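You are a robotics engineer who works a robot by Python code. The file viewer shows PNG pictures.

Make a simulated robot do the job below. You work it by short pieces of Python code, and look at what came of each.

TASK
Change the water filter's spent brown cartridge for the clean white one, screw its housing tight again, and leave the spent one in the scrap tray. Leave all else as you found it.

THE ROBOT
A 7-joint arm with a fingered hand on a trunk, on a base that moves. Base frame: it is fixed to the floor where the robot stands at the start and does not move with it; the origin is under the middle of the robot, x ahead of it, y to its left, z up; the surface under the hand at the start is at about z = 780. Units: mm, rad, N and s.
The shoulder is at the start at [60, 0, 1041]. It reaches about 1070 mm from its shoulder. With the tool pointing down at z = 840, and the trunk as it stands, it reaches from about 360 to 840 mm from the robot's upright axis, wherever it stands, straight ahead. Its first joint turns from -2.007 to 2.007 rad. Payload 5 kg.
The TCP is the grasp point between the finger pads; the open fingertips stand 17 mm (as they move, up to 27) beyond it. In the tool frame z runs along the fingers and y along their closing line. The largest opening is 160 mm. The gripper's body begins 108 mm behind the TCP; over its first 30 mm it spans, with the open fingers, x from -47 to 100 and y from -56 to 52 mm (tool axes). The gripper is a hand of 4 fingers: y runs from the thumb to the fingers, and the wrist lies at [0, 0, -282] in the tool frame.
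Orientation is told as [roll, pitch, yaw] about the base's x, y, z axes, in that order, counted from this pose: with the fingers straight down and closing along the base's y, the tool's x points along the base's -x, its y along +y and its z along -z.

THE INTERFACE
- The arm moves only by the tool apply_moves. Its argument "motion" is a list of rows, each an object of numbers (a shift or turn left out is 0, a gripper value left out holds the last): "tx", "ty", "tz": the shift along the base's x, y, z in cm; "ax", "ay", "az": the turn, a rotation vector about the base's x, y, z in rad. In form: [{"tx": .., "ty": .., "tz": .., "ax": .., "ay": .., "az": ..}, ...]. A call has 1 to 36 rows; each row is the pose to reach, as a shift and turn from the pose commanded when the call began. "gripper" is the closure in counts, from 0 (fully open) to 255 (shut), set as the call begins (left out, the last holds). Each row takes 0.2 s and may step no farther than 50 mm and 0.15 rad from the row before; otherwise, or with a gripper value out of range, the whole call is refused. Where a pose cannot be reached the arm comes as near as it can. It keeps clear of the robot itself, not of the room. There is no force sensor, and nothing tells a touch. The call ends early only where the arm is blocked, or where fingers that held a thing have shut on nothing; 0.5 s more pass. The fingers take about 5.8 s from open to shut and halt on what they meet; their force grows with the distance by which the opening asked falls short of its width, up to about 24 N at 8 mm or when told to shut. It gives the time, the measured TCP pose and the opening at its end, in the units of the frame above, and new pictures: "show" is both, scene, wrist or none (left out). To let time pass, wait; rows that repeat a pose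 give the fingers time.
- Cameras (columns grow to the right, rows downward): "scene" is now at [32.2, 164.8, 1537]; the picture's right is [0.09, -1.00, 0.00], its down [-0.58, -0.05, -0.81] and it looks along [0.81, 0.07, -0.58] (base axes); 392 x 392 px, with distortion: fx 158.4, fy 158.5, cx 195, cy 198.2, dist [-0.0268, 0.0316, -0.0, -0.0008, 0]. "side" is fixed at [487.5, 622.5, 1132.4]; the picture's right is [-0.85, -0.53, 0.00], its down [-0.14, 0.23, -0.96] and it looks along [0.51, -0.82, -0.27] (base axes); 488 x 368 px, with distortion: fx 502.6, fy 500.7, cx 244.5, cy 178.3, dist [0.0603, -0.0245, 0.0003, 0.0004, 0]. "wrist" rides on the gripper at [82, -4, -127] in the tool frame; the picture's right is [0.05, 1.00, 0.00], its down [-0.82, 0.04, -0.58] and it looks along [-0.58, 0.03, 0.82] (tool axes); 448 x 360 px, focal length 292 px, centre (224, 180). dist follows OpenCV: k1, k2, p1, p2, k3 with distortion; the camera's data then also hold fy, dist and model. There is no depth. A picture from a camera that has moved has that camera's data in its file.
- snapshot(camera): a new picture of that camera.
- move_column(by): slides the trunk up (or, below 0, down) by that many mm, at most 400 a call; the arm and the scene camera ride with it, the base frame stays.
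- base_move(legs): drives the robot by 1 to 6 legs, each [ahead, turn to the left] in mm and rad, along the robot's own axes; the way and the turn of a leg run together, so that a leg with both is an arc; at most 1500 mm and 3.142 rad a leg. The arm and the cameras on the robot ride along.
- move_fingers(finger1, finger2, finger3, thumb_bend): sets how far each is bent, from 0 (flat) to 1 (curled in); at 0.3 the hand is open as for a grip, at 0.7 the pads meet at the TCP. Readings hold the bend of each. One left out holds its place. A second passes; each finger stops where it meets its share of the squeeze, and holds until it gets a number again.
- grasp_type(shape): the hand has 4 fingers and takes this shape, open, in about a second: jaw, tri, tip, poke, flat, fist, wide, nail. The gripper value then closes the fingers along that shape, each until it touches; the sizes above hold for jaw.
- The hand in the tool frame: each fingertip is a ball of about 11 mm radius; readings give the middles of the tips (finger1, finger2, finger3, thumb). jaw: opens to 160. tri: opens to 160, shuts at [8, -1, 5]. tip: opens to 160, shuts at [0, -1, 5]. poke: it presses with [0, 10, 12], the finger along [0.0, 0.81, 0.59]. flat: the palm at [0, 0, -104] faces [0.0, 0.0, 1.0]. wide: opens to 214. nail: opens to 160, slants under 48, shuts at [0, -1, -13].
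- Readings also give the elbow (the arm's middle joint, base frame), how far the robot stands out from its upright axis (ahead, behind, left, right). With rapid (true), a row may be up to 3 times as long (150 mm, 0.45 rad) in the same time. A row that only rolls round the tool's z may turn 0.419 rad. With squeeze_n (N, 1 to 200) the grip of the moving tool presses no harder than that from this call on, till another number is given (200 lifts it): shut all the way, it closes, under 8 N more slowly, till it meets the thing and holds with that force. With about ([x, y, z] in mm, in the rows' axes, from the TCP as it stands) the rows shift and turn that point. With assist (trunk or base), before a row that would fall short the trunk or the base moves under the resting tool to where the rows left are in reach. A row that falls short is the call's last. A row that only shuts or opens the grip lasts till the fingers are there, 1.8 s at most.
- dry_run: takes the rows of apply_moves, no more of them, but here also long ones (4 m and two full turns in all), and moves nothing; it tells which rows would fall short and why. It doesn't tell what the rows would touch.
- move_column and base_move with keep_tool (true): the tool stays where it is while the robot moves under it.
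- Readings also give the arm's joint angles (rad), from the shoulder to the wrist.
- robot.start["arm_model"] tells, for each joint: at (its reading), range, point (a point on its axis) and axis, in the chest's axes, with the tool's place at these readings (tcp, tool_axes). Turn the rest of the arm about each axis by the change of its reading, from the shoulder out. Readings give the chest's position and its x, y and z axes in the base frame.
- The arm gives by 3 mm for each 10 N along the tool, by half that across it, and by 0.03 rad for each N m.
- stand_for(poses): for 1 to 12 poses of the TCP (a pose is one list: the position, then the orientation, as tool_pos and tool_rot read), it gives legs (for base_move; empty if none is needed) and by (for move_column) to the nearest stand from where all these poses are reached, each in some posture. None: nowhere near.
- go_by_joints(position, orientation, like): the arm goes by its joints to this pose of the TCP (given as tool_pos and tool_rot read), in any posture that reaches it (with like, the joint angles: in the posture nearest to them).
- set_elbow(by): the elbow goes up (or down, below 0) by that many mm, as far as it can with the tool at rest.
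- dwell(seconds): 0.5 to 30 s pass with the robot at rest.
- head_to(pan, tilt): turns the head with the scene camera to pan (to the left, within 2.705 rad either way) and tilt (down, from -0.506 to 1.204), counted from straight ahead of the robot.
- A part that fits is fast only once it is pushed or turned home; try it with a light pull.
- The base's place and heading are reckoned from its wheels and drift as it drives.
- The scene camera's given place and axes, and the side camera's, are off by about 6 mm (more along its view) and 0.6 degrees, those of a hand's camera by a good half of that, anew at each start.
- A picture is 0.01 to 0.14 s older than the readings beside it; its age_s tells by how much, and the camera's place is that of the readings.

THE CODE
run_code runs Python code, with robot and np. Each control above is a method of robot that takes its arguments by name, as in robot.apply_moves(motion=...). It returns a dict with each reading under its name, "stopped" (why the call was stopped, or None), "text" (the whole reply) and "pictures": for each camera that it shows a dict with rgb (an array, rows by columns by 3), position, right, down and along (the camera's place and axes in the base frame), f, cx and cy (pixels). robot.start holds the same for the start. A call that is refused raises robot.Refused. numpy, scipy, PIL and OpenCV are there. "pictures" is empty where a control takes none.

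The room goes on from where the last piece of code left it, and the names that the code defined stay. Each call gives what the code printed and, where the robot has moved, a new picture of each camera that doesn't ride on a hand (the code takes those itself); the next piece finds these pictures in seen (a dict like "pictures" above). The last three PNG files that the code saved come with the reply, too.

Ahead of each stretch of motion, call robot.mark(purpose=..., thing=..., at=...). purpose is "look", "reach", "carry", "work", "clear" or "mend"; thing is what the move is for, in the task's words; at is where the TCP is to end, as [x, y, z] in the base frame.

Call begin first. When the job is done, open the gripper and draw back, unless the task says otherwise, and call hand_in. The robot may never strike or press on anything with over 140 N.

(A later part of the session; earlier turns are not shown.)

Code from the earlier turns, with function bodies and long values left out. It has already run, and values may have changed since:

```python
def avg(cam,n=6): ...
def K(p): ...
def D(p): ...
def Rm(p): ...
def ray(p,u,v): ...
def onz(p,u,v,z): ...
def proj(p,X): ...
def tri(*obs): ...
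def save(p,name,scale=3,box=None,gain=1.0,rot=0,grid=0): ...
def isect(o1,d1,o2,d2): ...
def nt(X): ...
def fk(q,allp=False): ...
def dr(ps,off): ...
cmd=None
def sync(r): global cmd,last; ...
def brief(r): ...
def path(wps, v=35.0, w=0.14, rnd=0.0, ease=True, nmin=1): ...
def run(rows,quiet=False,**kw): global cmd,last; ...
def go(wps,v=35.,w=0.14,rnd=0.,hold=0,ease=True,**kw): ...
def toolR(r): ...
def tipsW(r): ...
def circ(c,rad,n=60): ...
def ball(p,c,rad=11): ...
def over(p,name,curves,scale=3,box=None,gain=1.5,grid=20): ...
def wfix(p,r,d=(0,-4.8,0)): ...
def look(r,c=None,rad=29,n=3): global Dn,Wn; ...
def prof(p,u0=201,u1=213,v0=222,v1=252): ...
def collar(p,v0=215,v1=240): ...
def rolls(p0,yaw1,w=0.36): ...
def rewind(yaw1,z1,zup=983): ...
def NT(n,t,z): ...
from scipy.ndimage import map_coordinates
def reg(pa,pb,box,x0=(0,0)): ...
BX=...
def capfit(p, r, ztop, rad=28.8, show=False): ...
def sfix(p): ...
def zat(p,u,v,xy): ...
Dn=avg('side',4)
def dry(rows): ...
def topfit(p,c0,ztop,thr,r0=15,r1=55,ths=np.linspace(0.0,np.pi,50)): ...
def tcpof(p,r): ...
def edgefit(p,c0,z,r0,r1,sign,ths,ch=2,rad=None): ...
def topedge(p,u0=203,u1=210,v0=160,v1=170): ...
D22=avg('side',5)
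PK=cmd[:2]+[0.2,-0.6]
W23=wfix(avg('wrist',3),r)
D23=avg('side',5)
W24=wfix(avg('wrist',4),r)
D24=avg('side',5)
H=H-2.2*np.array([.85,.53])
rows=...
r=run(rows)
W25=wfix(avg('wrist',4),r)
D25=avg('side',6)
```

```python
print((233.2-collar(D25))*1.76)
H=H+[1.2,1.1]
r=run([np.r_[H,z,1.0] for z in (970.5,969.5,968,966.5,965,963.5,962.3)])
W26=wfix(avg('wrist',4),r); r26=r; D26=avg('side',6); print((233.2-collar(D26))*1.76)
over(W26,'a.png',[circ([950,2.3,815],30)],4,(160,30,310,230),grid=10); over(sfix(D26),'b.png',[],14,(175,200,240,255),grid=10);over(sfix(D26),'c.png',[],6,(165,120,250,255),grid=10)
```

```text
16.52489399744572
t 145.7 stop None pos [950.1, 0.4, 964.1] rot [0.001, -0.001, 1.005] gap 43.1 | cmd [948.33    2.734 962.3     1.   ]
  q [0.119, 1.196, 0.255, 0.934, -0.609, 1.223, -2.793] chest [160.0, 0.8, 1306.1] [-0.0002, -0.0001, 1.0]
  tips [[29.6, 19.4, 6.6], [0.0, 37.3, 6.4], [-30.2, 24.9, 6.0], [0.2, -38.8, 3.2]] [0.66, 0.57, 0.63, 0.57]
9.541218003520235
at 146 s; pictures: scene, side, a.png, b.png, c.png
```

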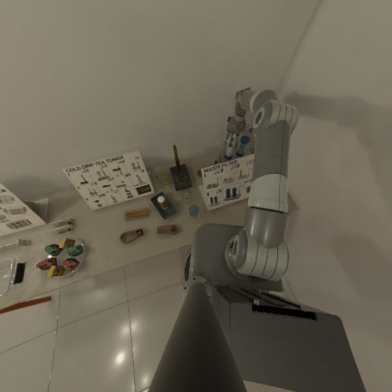

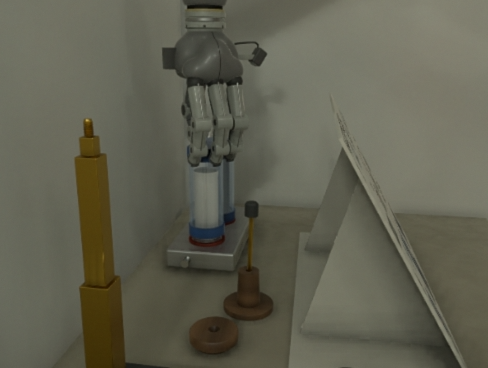

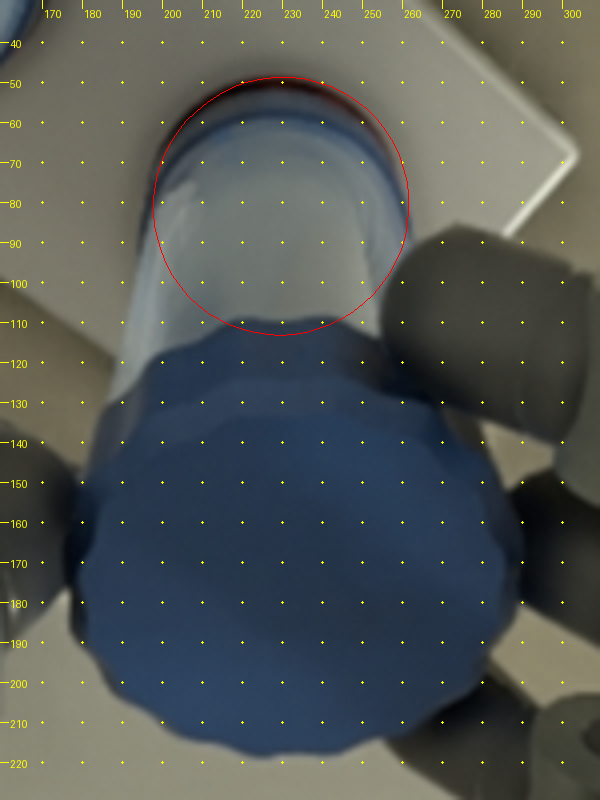

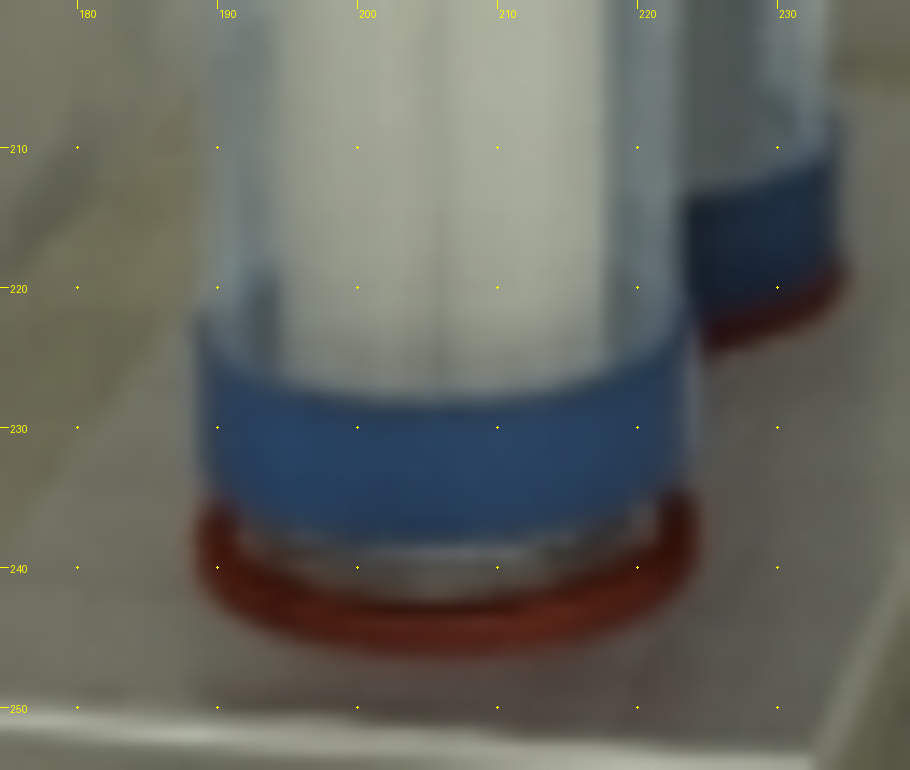

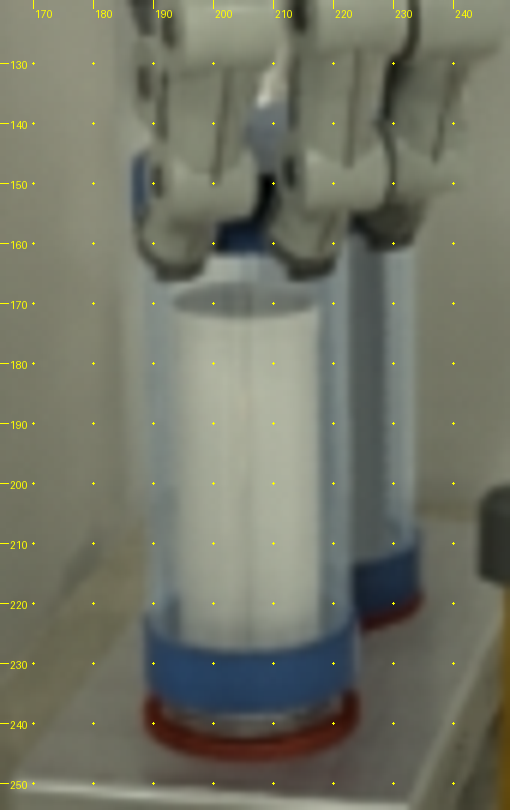

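```python
def Rz2(a): return np.array([[np.cos(a),-np.sin(a)],[np.sin(a),np.cos(a)]])
def stroke(A,off,z1,yaw1,w=0.147,**kw):
    # turn about the cap's own axis; off = cap centre in tool axes
    o=np.array([-off[0],off[1]]); A0=cmd[:2]+Rz2(cmd[3])@o
    rows=path([(cmd[0],cmd[1],z1,yaw1)],w=w)
    for p in rows:
        s=(p[3]-cmd[3])/(yaw1-cmd[3]); p[:2]=A0+(np.array(A)-A0)*s-Rz2(p[3])@o
    return run(rows,**kw)
def state(ref=None):
    global Dn
    Dn=avg('side',4); print('rise',round((233.2-collar(Dn))*1.76,2),'base',reg(D26,Dn,BX['baseL']),reg(D26,Dn,BX['baseR']),'h2',reg(D26,Dn,BX['h2']))
robot.mark(purpose='work',thing='filter housing',at=[949,3,953])
r=stroke([949.2,3.2],(-1.0,0),960.8,-1.6,squeeze_n=200); state()
Wn=wfix(avg('wrist',2),r); over(Wn,'a.png',[],4,(160,30,310,230),grid=10)
```

```text
t 150.0 stop None pos [950.8, 5.1, 963.4] rot [0.006, 0.006, -1.594] gap 42.6 | cmd [949.229   4.2   960.8    -1.6  ]
  q [-0.103, 1.194, -0.227, 0.937, -0.08, 1.208, -0.417] chest [160.6, -0.6, 1308.0] [-0.0001, 0.0001, 1.0]
  tips [[30.6, 17.4, 6.1], [0.0, 37.3, 6.4], [-30.2, 24.9, 6.0], [0.7, -38.1, 4.4]] [0.66, 0.57, 0.63, 0.57]
rise 7.94 base [-0.02   0.017] [-0.022 -0.02 ] h2 [0.058 0.006]
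at 150 s; pictures: scene, side, a.png
```

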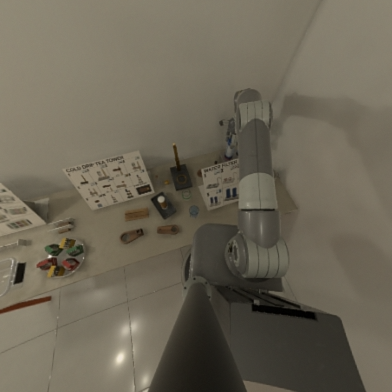

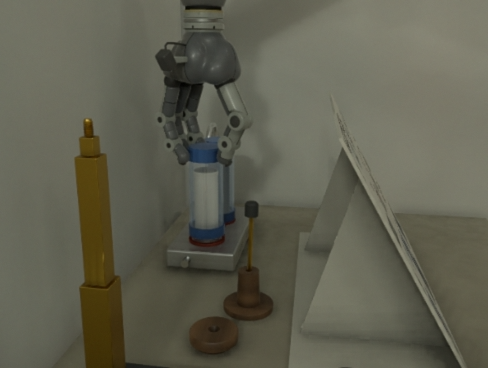

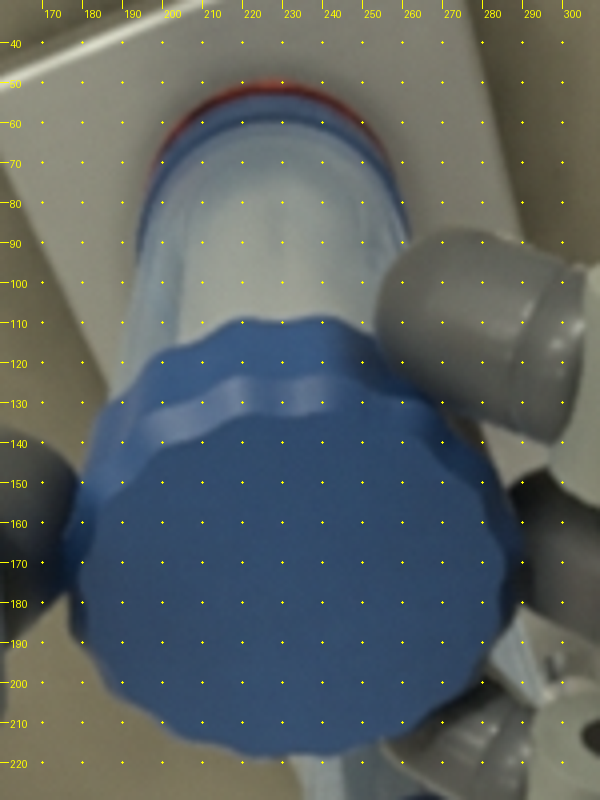

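```python
t=dry([cmd+[0,0,-1,-1.7],cmd+[0,0,-1,-3.4]]);print(t)
y1=-5.0 if t.startswith('every') else -4.6
r=stroke([949.4,3.5],(-1.2,0),959.6,y1); state()
Wn=wfix(avg('wrist',2),r); over(Wn,'a.png',[],4,(160,30,310,230),grid=10)
```

```text
every row is in reach
t 155.2 stop None pos [947.9, -0.1, 959.8] rot [0.002, 0.002, 1.284] gap 42.6 | cmd [949.06    2.349 959.6    -5.   ]
  q [-0.365, 1.363, -0.915, 0.929, 0.564, 1.433, 2.641] chest [160.6, -0.1, 1305.0] [0.0002, 0.0, 1.0]
  tips [[30.6, 17.4, 6.1], [0.0, 37.3, 6.4], [-30.2, 24.9, 6.0], [0.6, -39.1, 4.1]] [0.66, 0.57, 0.63, 0.57]
rise 6.18 base [-0. -0.] [-0.021 -0.004] h2 [0.068 0.006]
at 155 s; pictures: scene, side, a.png
```

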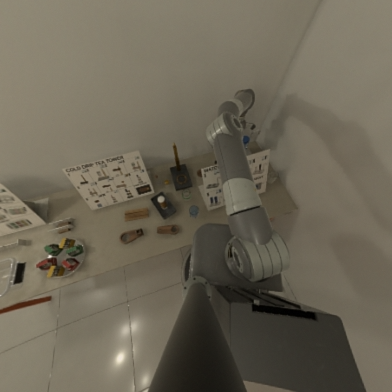

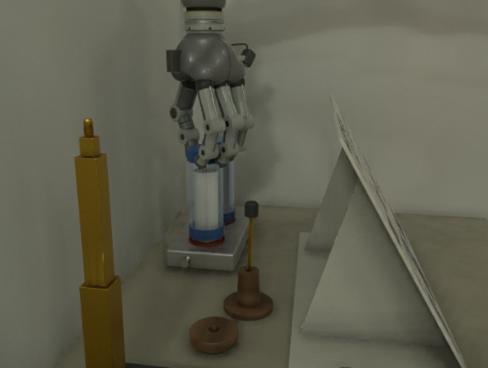

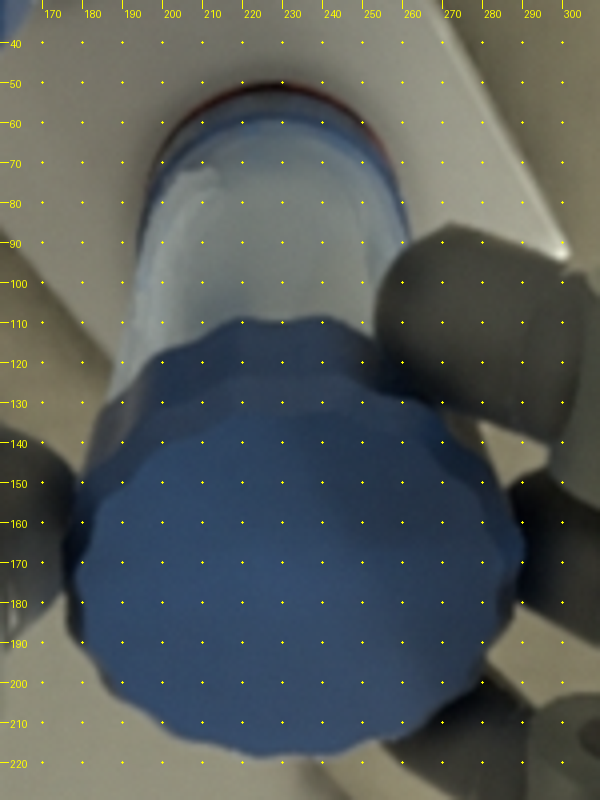

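```python
def regrip(yaw,z,top):
    global r,Wn
    r=run([cmd.copy()]*5,gripper=135,quiet=True)
    assert r['finger_gap']>66
    r=run(rewind(yaw,z,986))
    Wn=wfix(avg('wrist',3),r); o=capfit(Wn,r,top); over(Wn,'a.png',[],3,(70,0,400,280)); state(); return o
H=np.array([949.4,3.0])
o=regrip(0.95,959.0,965.2)
```

```text
t 162.0 stop None pos [950.2, 2.3, 959.5] rot [-0.001, -0.004, 0.955] gap 75.6 | cmd [949.4    3.   959.     0.95]
  q [0.115, 1.201, 0.251, 0.935, -0.606, 1.21, -2.733] chest [159.3, 0.2, 1307.1] [0.0, 0.0, 1.0]
  tips [[29.6, 48.2, 6.5], [0.4, 48.2, 5.5], [-30.3, 47.9, 6.1], [0.6, -51.3, 4.3]] [0.51, 0.51, 0.51, 0.51]
cap [951.561   3.847] free fit [951.465   3.68   28.957] offset from TCP [2.465 1.758] tool [-2.859 -0.997] tcp [949.095   2.089 961.125]
rise 6.23 base [-0.029  0.026] [-0.003 -0.007] h2 [-0.051  0.163]
at 162 s; pictures: scene, side, a.png
```

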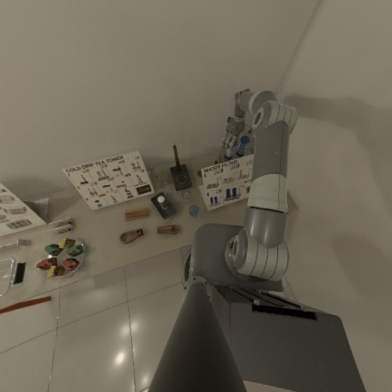

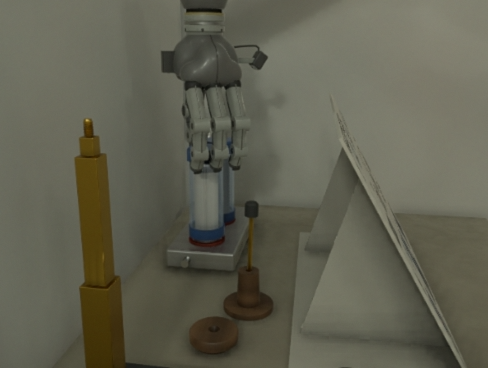

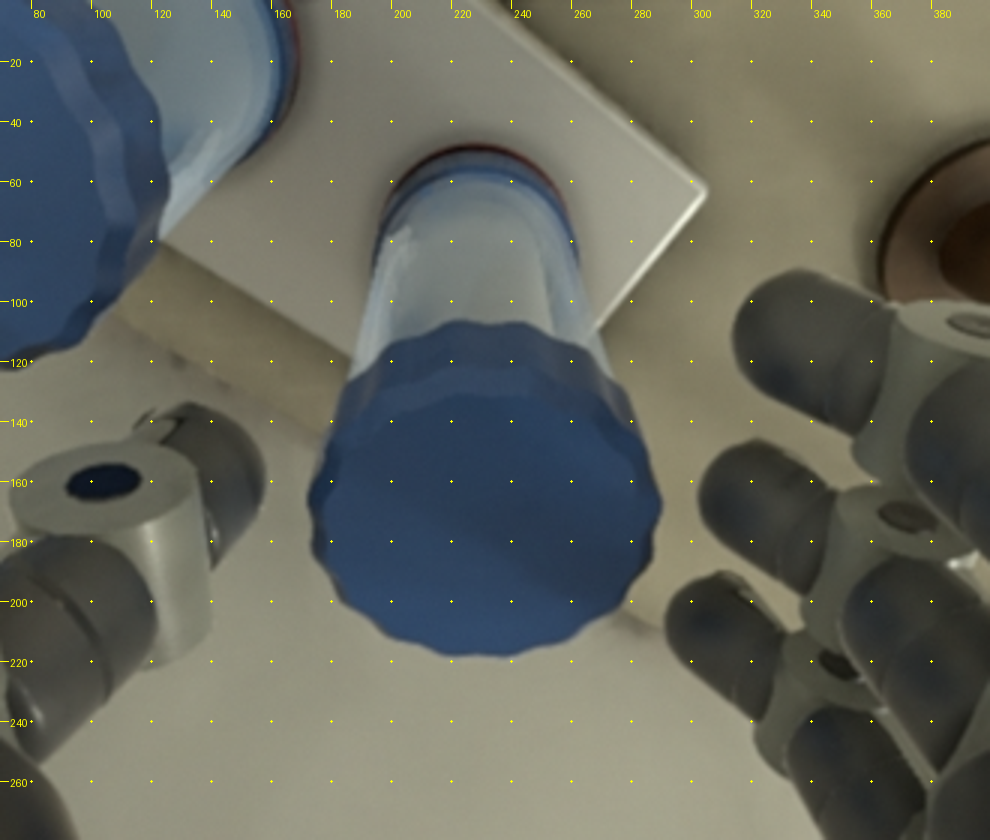

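```python
r=run([cmd+[1.5,0.6,0,0]]*8,gripper=255)
Wg=wfix(avg('wrist',3),r); o=capfit(Wg,r,965.2)
ft=r['fingertips']; ox=np.clip((ft[0][1]-ft[2][1])*0.25,-2,2); print(ox)
assert r['finger_gap']<50
r=stroke([949.9,3.4],(ox,0),956.2,-4.05); state()
Wn=wfix(avg('wrist',2),r); over(Wg,'a.png',[],3,(160,30,310,230),grid=10); over(Wn,'b.png',[],3,(160,30,310,230),grid=10)
```

```text
t 164.1 stop None pos [950.7, 4.2, 959.4] rot [-0.002, -0.003, 0.953] gap 44.7 | cmd [950.9    3.6  959.     0.95]
  q [0.113, 1.206, 0.251, 0.927, -0.606, 1.213, -2.735] chest [159.3, 0.3, 1307.1] [0.0, 0.0001, 1.0]
  tips [[30.4, 23.6, 6.7], [0.4, 39.1, 6.6], [-30.3, 23.4, 7.2], [0.5, -39.3, 4.1]] [0.63, 0.56, 0.63, 0.56]
cap [953.197   4.164] free fit [953.107   4.012  28.946] offset from TCP [1.032 1.541] tool [-1.854  0.051] tcp [952.165   2.623 960.139]
0.05000000000000071
t 172.0 stop None pos [951.1, 3.2, 956.9] rot [0.002, -0.001, 2.238] gap 42.6 | cmd [949.869   3.439 956.2    -4.05 ]
  q [-0.304, 1.309, -0.726, 0.92, 0.403, 1.346, 1.782] chest [160.0, 0.5, 1305.4] [0.0002, 0.0002, 1.0]
  tips [[30.3, 21.7, 6.1], [-0.2, 37.1, 5.1], [-29.8, 21.1, 5.3], [-0.7, -38.1, 3.3]] [0.64, 0.57, 0.65, 0.57]
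rise 3.67 base [-0.     0.015] [ 0.067 -0.013] h2 [-0.     0.049]
at 172 s; pictures: scene, side, a.png, b.png
```

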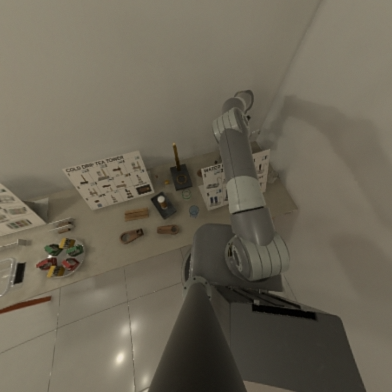

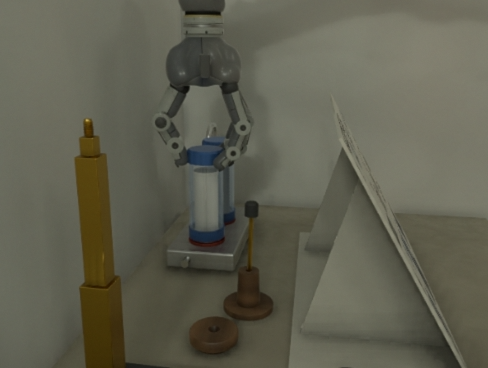

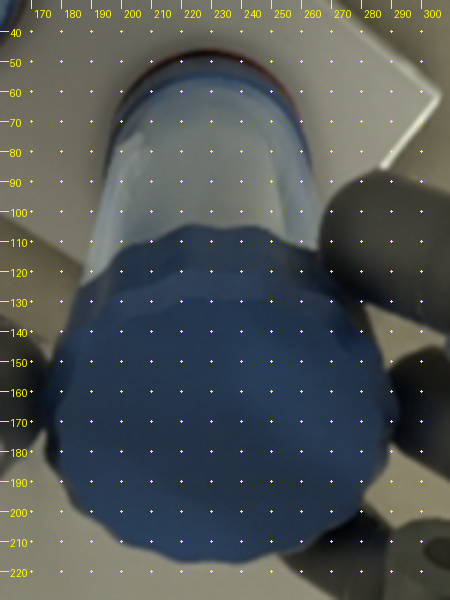

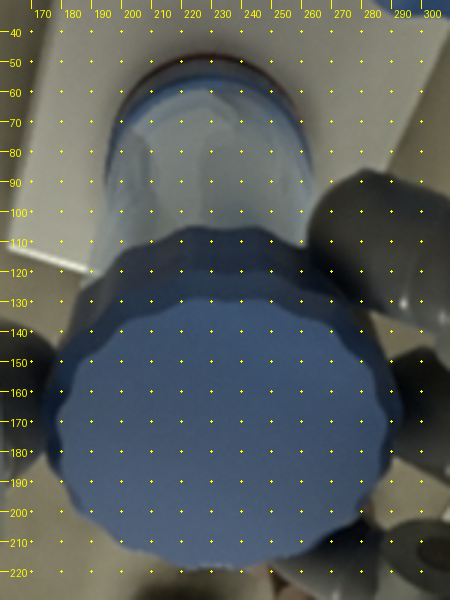

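```python
H=np.array([950.8,3.6])
o=regrip(0.95,956.5,962.7)
assert np.linalg.norm(o)<3.5
r=run([cmd.copy()]*10,gripper=255)
Wg=wfix(avg('wrist',3),r)
ft=r['fingertips']; ox=np.clip((ft[0][1]-ft[2][1])*0.25,-2,2); print(ox)
assert r['finger_gap']<50
r=stroke([949.9,3.4],(ox,0),953.7,-4.05); state()
Wn=wfix(avg('wrist',2),r); over(Wg,'a.png',[],3,(160,30,310,230),grid=10); over(Wn,'b.png',[],3,(160,30,310,230),grid=10)
```

```text
t 178.2 stop None pos [952.0, 3.7, 956.8] rot [-0.001, 0.004, 0.955] gap 75.5 | cmd [950.8    3.6  956.5    0.95]
  q [0.103, 1.215, 0.239, 0.911, -0.602, 1.223, -2.744] chest [159.8, 0.4, 1305.9] [0.0001, 0.0001, 1.0]
  tips [[29.5, 47.7, 6.7], [0.4, 49.7, 6.3], [-30.0, 47.9, 6.8], [0.5, -50.6, 3.3]] [0.51, 0.51, 0.51, 0.51]
cap [952.907   3.286] free fit [952.963   3.367  28.72 ] offset from TCP [0.599 0.526] tool [-0.776 -0.185] tcp [952.309   2.76  957.369]
rise 3.69 base [-0.     0.041] [ 0.05  -0.002] h2 [-0.063  0.057]
t 182.1 stop None pos [952.0, 3.7, 956.3] rot [-0.001, 0.005, 0.953] gap 41.0 | cmd [950.8    3.6  956.5    0.95]
  q [0.103, 1.216, 0.237, 0.909, -0.602, 1.227, -2.744] chest [160.0, 0.4, 1305.8] [0.0003, 0.0001, 1.0]
  tips [[30.7, 23.3, 7.2], [0.2, 38.5, 6.2], [-30.3, 20.7, 5.7], [-0.5, -38.1, 3.9]] [0.64, 0.56, 0.65, 0.58]
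0.6500000000000004
t 190.1 stop None pos [950.4, 4.2, 953.8] rot [0.001, 0.002, 2.232] gap 40.9 | cmd [949.5     3.913 953.7    -4.05 ]
  q [-0.302, 1.307, -0.714, 0.925, 0.4, 1.332, 1.794] chest [160.6, 0.2, 1306.3] [0.0002, 0.0002, 1.0]
  tips [[30.7, 23.3, 7.2], [0.2, 38.5, 6.2], [-30.3, 20.7, 5.7], [-0.5, -38.1, 3.9]] [0.64, 0.56, 0.65, 0.58]
rise 1.27 base [0.    0.038] [ 0.065 -0.007] h2 [-0.019  0.091]
at 190 s; pictures: scene, side, a.png, b.png
```

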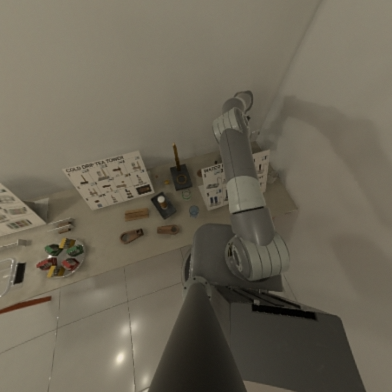

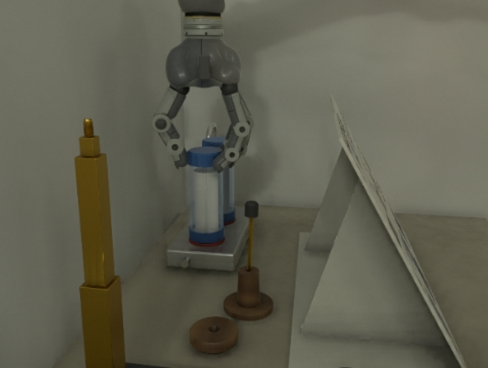

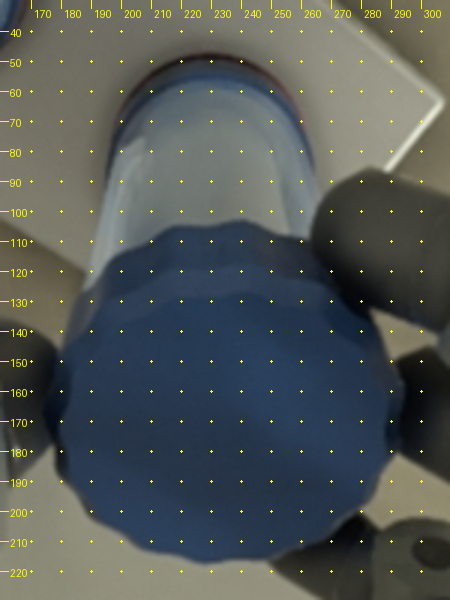

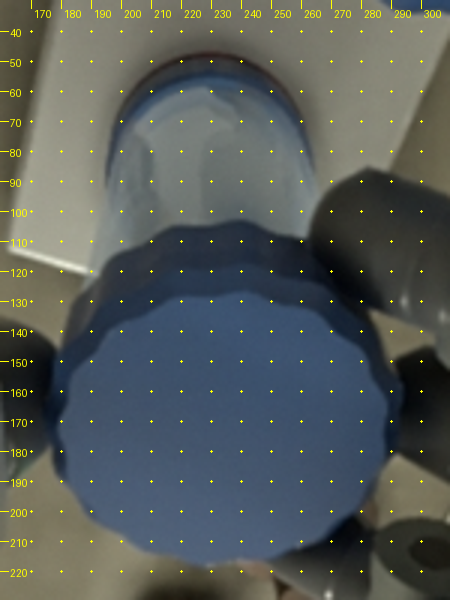

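```python
H=np.array([950.6,3.4])
o=regrip(0.95,954.5,960.3)
assert np.linalg.norm(o)<3.5
r=run([cmd.copy()]*8,gripper=255)
Wg=wfix(avg('wrist',3),r); rg=r
ft=r['fingertips']; ox=np.clip((ft[0][1]-ft[2][1])*0.25,-2,2); print(ox)
assert r['finger_gap']<50
r=stroke([950.0,3.2],(ox,0),952.0,-1.45); state()
Wn=wfix(avg('wrist',3),r); over(Wg,'a.png',[],4,(160,30,310,230),grid=10); over(Wn,'b.png',[],4,(160,30,310,230),grid=10)
```

```text
t 196.4 stop None pos [951.0, 2.2, 956.8] rot [0.006, 0.001, 0.952] gap 76.1 | cmd [950.6    3.4  954.5    0.95]
  q [0.113, 1.216, 0.255, 0.911, -0.613, 1.229, -2.74] chest [160.4, 0.1, 1305.8] [0.0, 0.0001, 1.0]
  tips [[30.3, 48.7, 7.3], [-0.1, 48.7, 7.3], [-30.0, 49.2, 7.0], [0.3, -51.2, 3.6]] [0.51, 0.51, 0.51, 0.51]
cap [953.844   4.471] free fit [953.682   4.204  29.051] offset from TCP [1.932 2.517] tool [-3.171 -0.114] tcp [951.912   1.954 957.844]
rise 1.44 base [-0.     0.062] [ 0.046 -0.01 ] h2 [-0.055  0.101]
t 200.1 stop None pos [951.5, 3.8, 956.1] rot [0.005, 0.001, 0.948] gap 43.0 | cmd [950.6    3.4  954.5    0.95]
  q [0.112, 1.218, 0.253, 0.911, -0.613, 1.229, -2.738] chest [160.5, 0.1, 1305.8] [0.0002, 0.0001, 1.0]
  tips [[30.7, 21.3, 6.1], [0.2, 37.0, 6.3], [-30.5, 21.3, 6.2], [1.1, -38.6, 3.8]] [0.65, 0.57, 0.65, 0.57]
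0.0
t 204.5 stop None pos [950.7, 3.2, 954.0] rot [0.002, 0.003, -1.447] gap 42.9 | cmd [950.     3.2  952.    -1.45]
  q [-0.089, 1.213, -0.202, 0.92, -0.106, 1.206, -0.552] chest [159.3, -0.3, 1306.4] [-0.0002, 0.0001, 1.0]
  tips [[30.7, 21.3, 6.1], [0.2, 37.0, 6.3], [-30.5, 21.3, 6.2], [1.1, -38.6, 3.8]] [0.65, 0.57, 0.65, 0.57]
rise 0.18 base [0.    0.042] [ 0.033 -0.   ] h2 [-0.058  0.047]
at 204 s; pictures: scene, side, a.png, b.png
```

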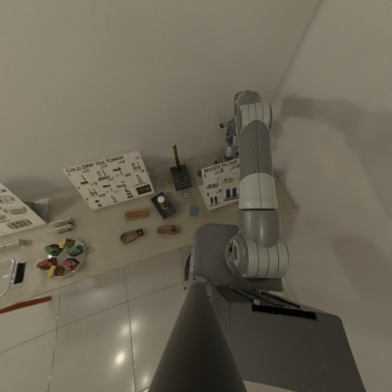

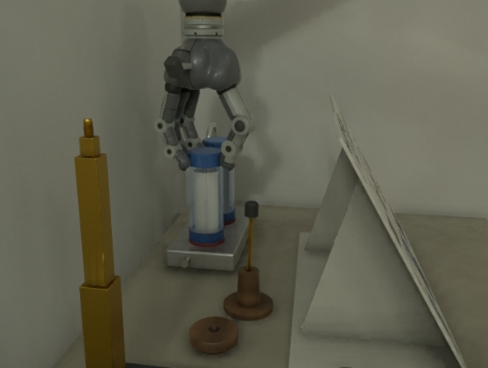

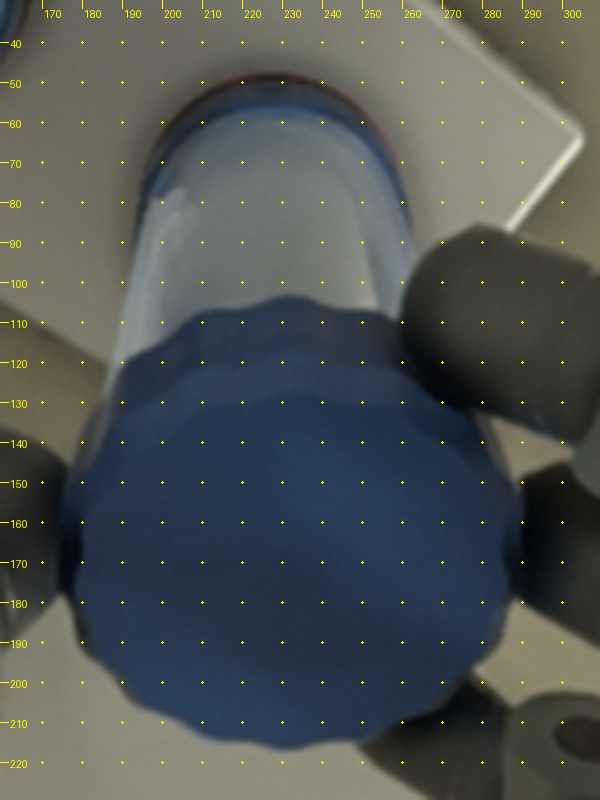

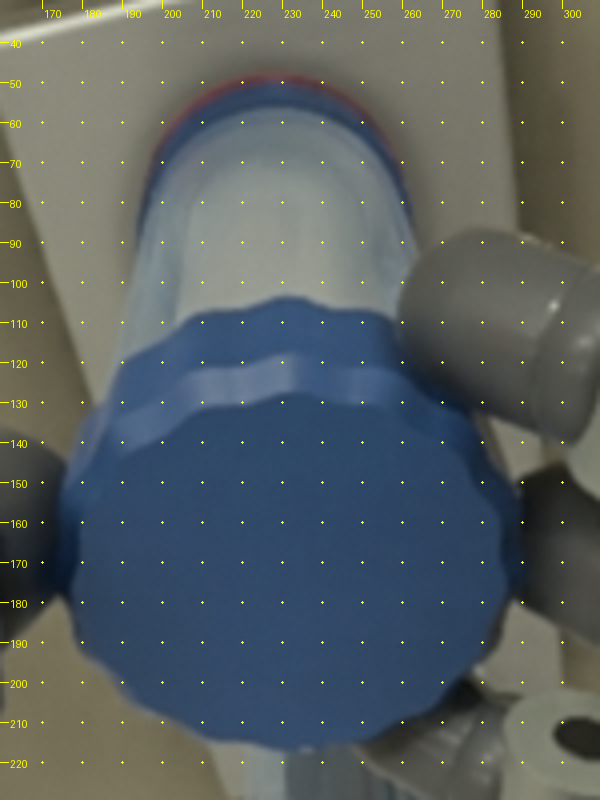

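```python
def ribs(p):
    # phase of the ribs on the near outline, px
    a=np.asarray(p['rgb'],float); us=np.arange(200,256); vs=[]
    for u in us:
        t=np.arange(96,120,.1); x=map_coordinates(a[...,0],[t,np.full_like(t,u)],order=3); vs.append(t[np.argmin(np.gradient(x))])
    vs=np.array(vs); res=vs-np.polyval(np.polyfit(us,vs,2),us)
    z=(-res*np.exp(2j*np.pi*(us-231)/20.5)).sum(); return np.angle(z)/2/np.pi*20.5
p0=ribs(Wn); print(ribs(Wg),p0); Dp=Dn
for i,d in enumerate((0.3,0.14,0.14,0.14,0.14)):
    c=cmd.copy(); tgt=np.r_[c[:2],950.5,c[3]-d]
    r=run([c+(tgt-c)*s for s in ((.2,.5,.8,1) if i==0 else (.5,1))],quiet=True)
    Wn=wfix(avg('wrist',2),r); state(); b=reg(Dp,Dn,BX['baseR']); h2=reg(Dp,Dn,BX['h2']); lag=r['tool_rot'][2]-cmd[3]
    print(round(cmd[3],2),'lag',round(lag,3),'ribs',round(ribs(Wn)-p0,2),r['tool_pos'],r['fingertips'])
    if r['stopped'] or lag>0.02 or abs(ribs(Wn)-p0)>2 or abs(b[0])>.4 or abs(h2[0])>.4: break
over(Wn,'b.png',[],4,(160,30,310,230),grid=10); over(Dn,'a.png',[],12,(160,205,250,280),grid=10)
```

```text
0.9896172520474101 0.37161877300357415
rise -0.05 base [-0.     0.039] [ 0.037 -0.008] h2 [-0.036  0.054]
-1.75 lag 0.002 ribs 0.0 [950.7, 3.2, 953.7] [[30.7, 21.3, 6.1], [0.2, 37.0, 6.3], [-30.5, 21.3, 6.2], [1.1, -38.6, 3.8]]
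rise -0.1 base [-0.     0.031] [ 0.045 -0.   ] h2 [-0.022  0.053]
-1.89 lag 0.004 ribs -0.02 [950.6, 3.2, 953.7] [[30.7, 21.3, 6.1], [0.2, 37.0, 6.3], [-30.5, 21.3, 6.2], [1.1, -38.6, 3.8]]
rise -0.1 base [-0.    0.03] [ 0.051 -0.   ] h2 [0.012 0.068]
-2.03 lag 0.007 ribs -0.12 [950.7, 3.2, 953.6] [[30.7, 21.3, 6.1], [0.2, 37.0, 6.3], [-30.5, 21.3, 6.2], [1.1, -38.6, 3.8]]
rise -0.14 base [-0.     0.033] [0.068 0.   ] h2 [0.009 0.042]
-2.17 lag 0.005 ribs -0.44 [950.4, 3.2, 953.6] [[30.7, 21.3, 6.1], [0.2, 37.0, 6.3], [-30.5, 21.3, 6.2], [1.1, -38.6, 3.8]]
rise -0.14 base [-0.     0.028] [0.083 0.007] h2 [0.04  0.042]
-2.31 lag 0.022 ribs -1.71 [952.0, 2.8, 954.2] [[29.9, 19.0, 5.5], [0.2, 37.0, 6.3], [-30.5, 21.3, 6.2], [0.1, -38.3, 3.2]]
at 209 s; pictures: scene, side, b.png, a.png
```

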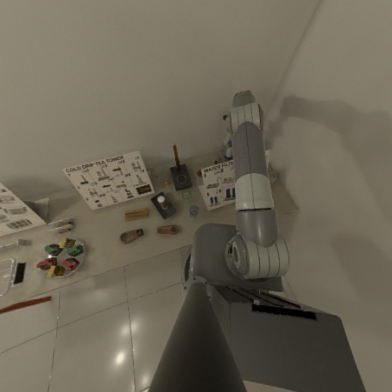

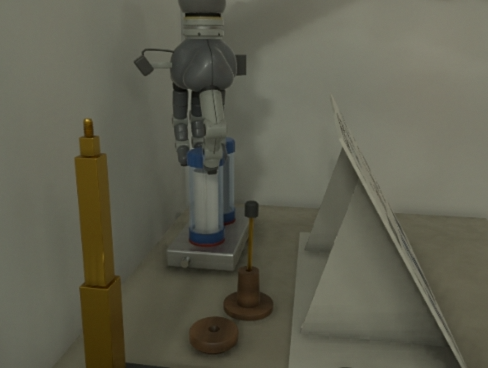

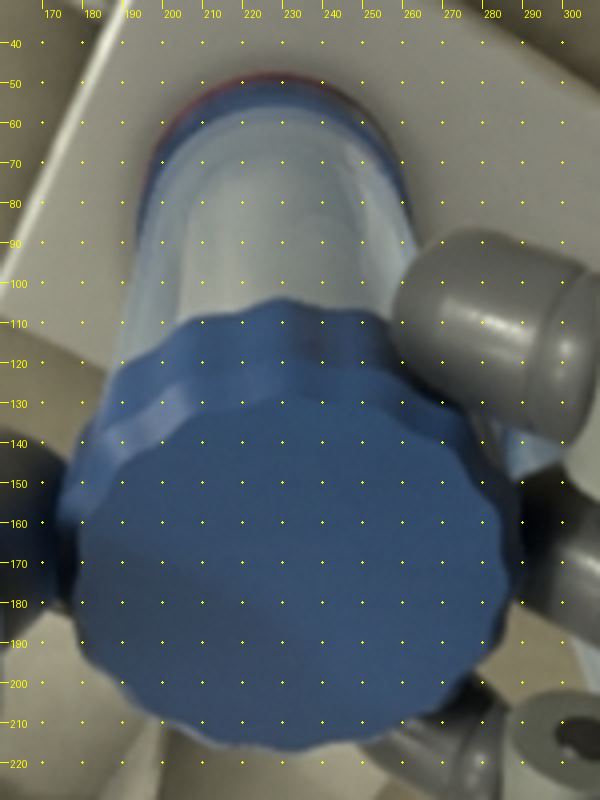

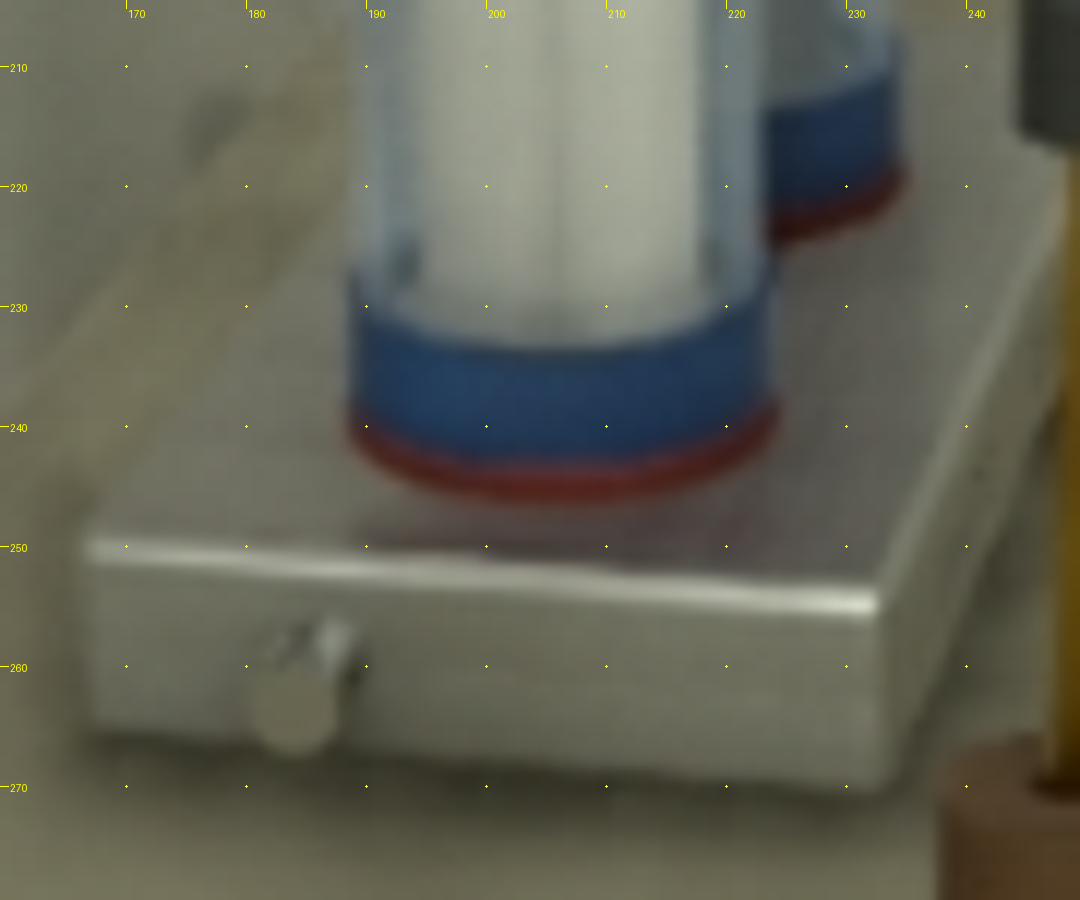

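```python
c=cmd.copy(); r=run([c+[0,0,0,-0.04],c+[0,0,0,-0.08]])
Wn=wfix(avg('wrist',3),r); state(); print('lag',r['tool_rot'][2]-cmd[3],'ribs',ribs(Wn)-p0)
over(Wn,'b.png',[],3,(70,0,400,280))
```

```text
t 209.3 stop None pos [952.5, 3.3, 954.0] rot [0.003, -0.004, -2.362] gap 42.4 | cmd [950.     3.2  950.5   -2.39]
  q [-0.169, 1.237, -0.382, 0.915, 0.07, 1.237, 0.279] chest [159.3, -0.3, 1306.3] [-0.0002, 0.0001, 1.0]
  tips [[29.9, 19.0, 5.5], [0.2, 37.0, 6.3], [-30.2, 22.1, 5.8], [0.1, -38.3, 3.2]] [0.66, 0.57, 0.64, 0.57]
rise -0.22 base [-0.     0.034] [0.067 0.007] h2 [ 0.121 -0.005]
lag 0.028000000000000025 ribs -3.8613233266278444
at 209 s; pictures: scene, side, b.png
```

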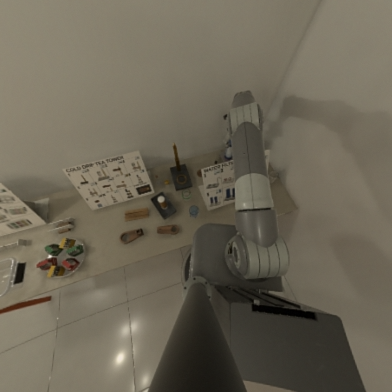

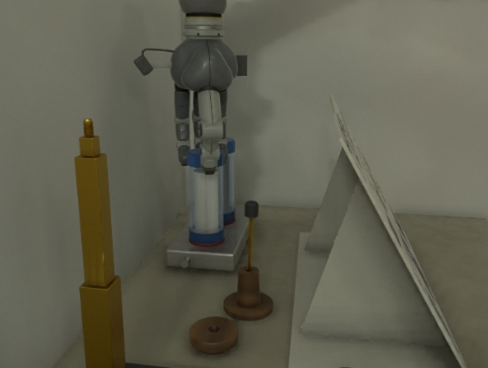

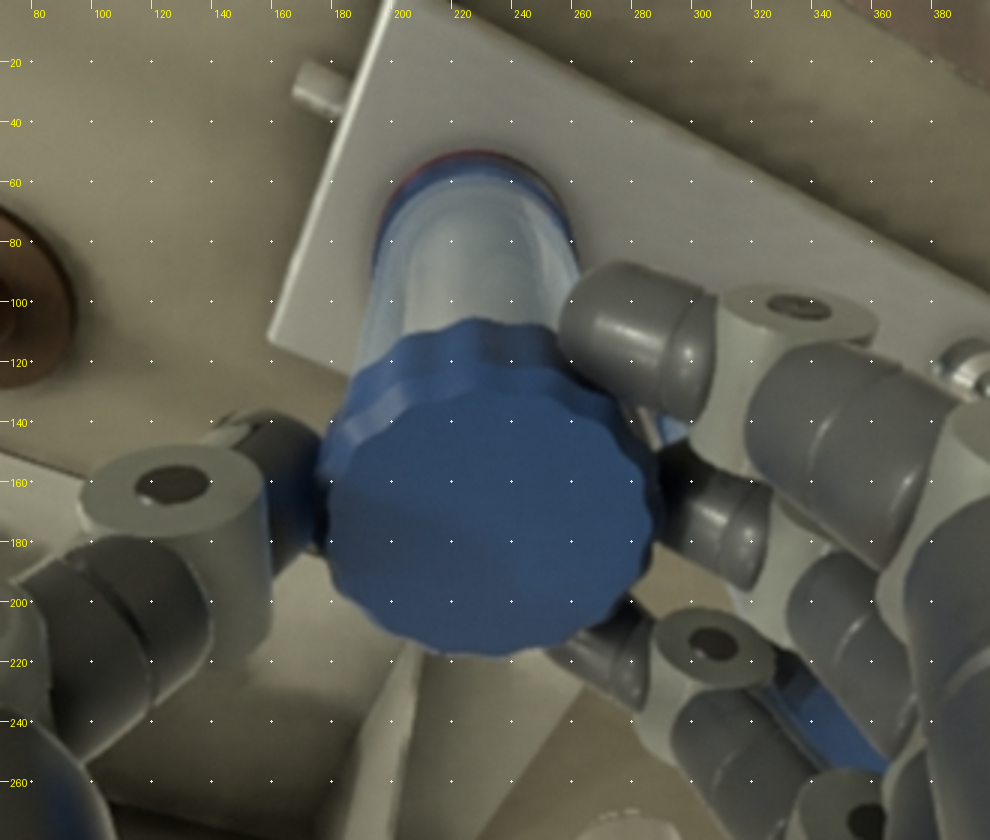

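```python
robot.mark(purpose='clear',thing='filter housing',at=[720,-40,1220])
c0=np.array([950.3,3.2,953,-2.37])
r=run([c0]*6,gripper=156)
assert r['finger_gap']>57
r=run([c0+[0,0,dz,0] for dz in (4,12,25,42,60)])
r=go([(915,-5,1140,-1.9),(720,-40,1220,-0.8)],v=35,rnd=2,gripper=0)
Wf=wfix(avg('wrist',3),r); Sf=avg('scene',10); state()
over(Wf,'a.png',[],2.3); save(Sf,'b.png',6,(100,110,300,280),1.5); save(Dn,'c.png',4,(120,100,320,368),1.5)
```

```text
t 210.9 stop None pos [948.9, 6.0, 953.1] rot [-0.002, 0.0, -2.377] gap 62.1 | cmd [950.3    3.2  953.    -2.37]
  q [-0.171, 1.232, -0.38, 0.927, 0.077, 1.234, 0.29] chest [159.6, 0.3, 1306.5] [-0.0004, 0.0006, 1.0]
  tips [[29.8, 41.7, 6.0], [0.4, 40.9, 5.7], [-30.5, 35.9, 5.3], [-0.3, -44.5, 3.8]] [0.54, 0.54, 0.57, 0.54]
t 212.8 stop None pos [952.2, 2.4, 1014.1] rot [0.003, -0.002, -2.364] gap 62.8 | cmd [ 950.3     3.2  1013.     -2.37]
  q [-0.176, 1.145, -0.396, 0.939, 0.026, 1.323, 0.251] chest [159.8, -0.1, 1305.7] [0.0002, 0.0001, 1.0]
  tips [[29.8, 41.7, 6.0], [-0.5, 41.3, 5.6], [-30.3, 41.5, 6.5], [-0.3, -44.5, 3.8]] [0.54, 0.55, 0.54, 0.54]
t 216.1 stop None pos [720.0, -40.4, 1221.7] rot [0.002, -0.005, -0.795] gap 159.4 | cmd [ 720.   -40.  1220.    -0.8]
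  q [-0.052, 0.272, -0.159, 1.833, -0.288, 1.216, -1.232] chest [160.2, 1.1, 1306.2] [-0.0002, 0.0001, 1.0]
  tips [[30.0, 91.6, 6.0], [0.3, 89.9, 6.1], [-29.9, 90.9, 6.3], [-0.4, -92.3, 4.0]] [0.3, 0.3, 0.3, 0.3]
rise -0.17 base [-0.     0.028] [-0.08  -0.043] h2 [0.029 0.043]
at 216 s; pictures: scene, side, a.png, b.png, c.png
```

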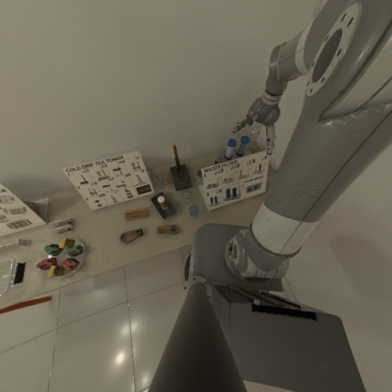

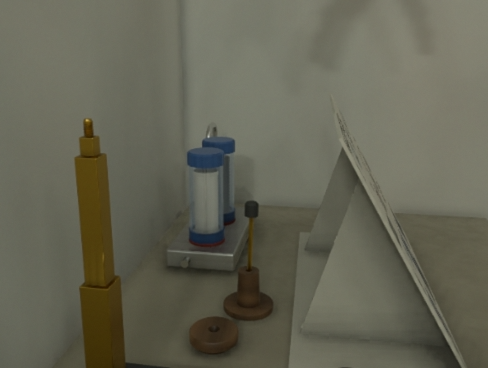

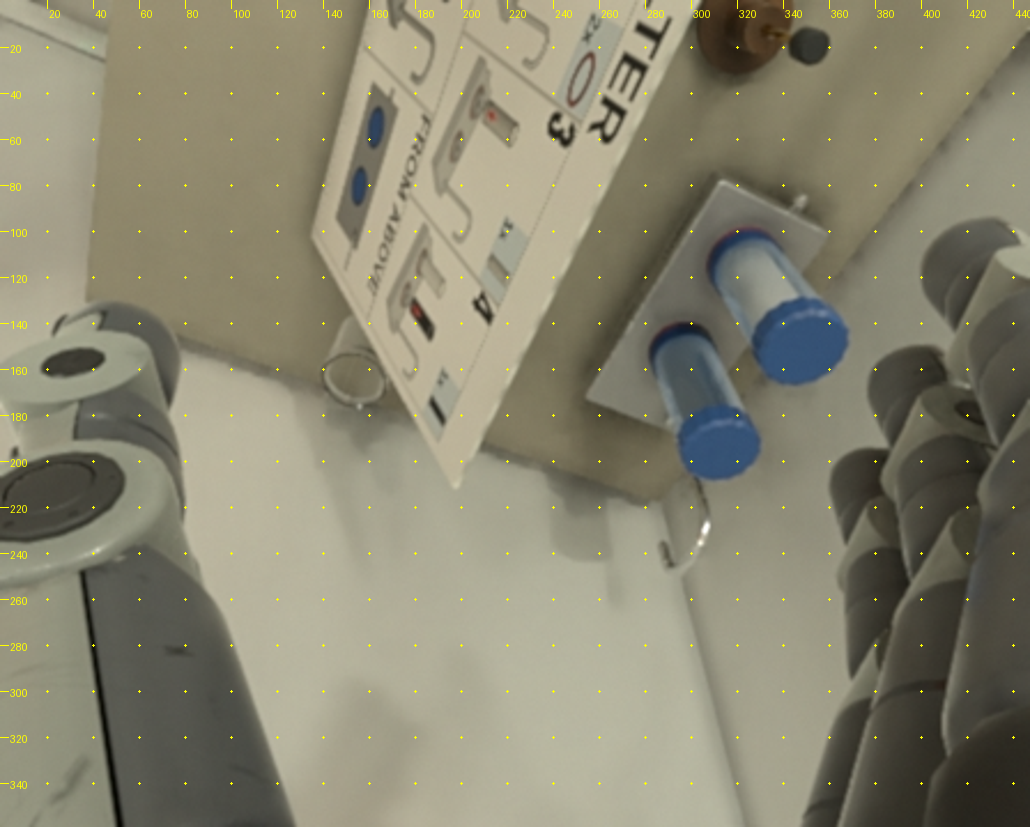

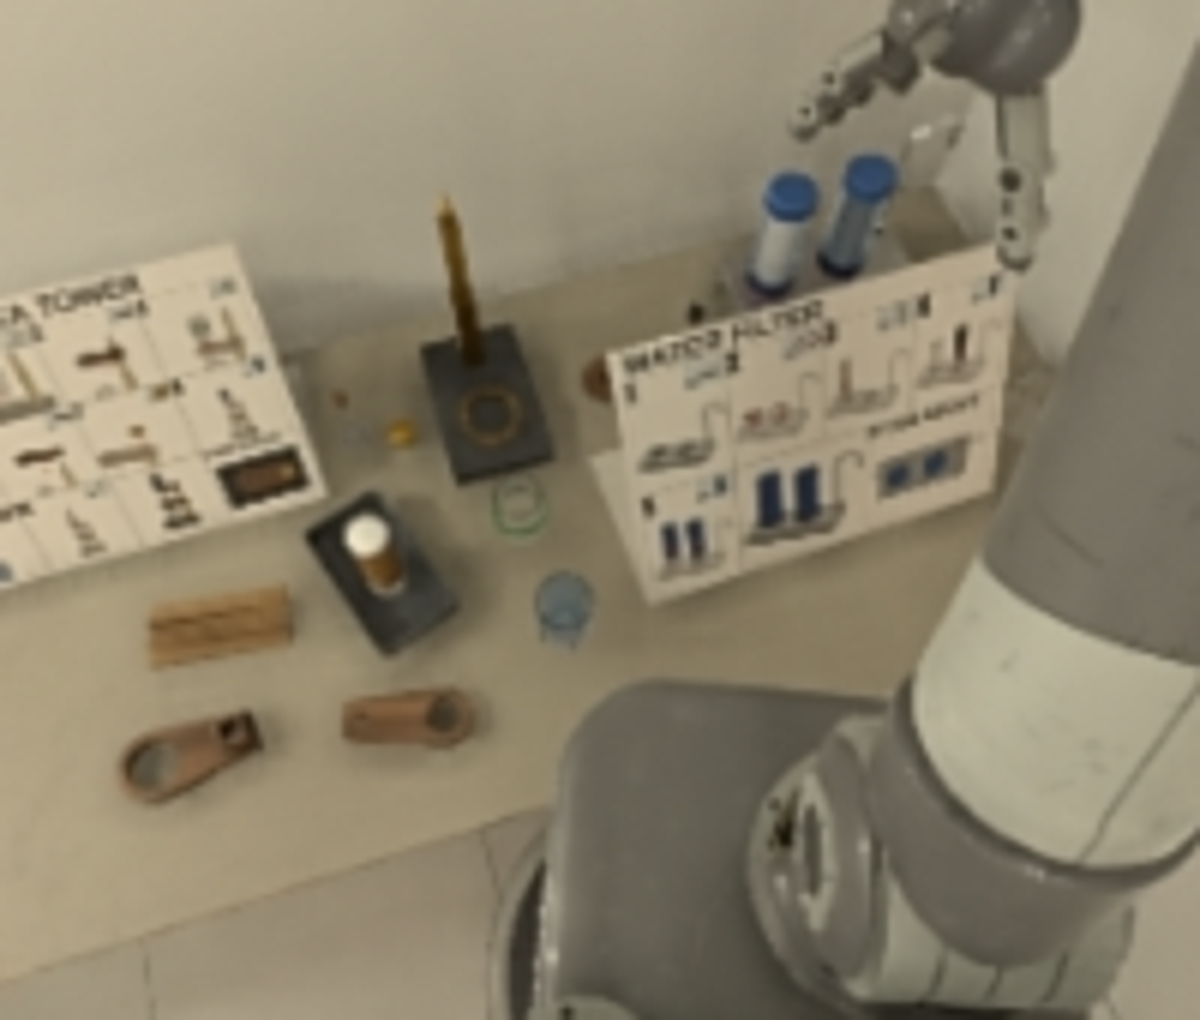

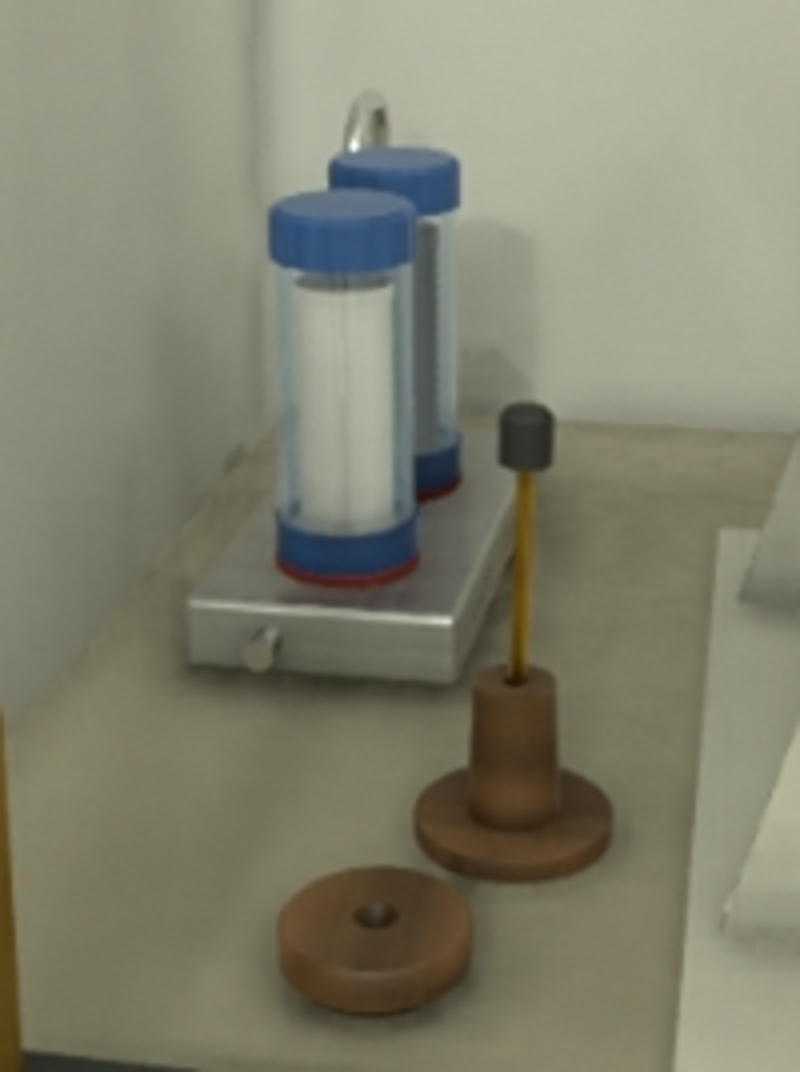

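Request:
hand_in()

```text
Handed in.
```

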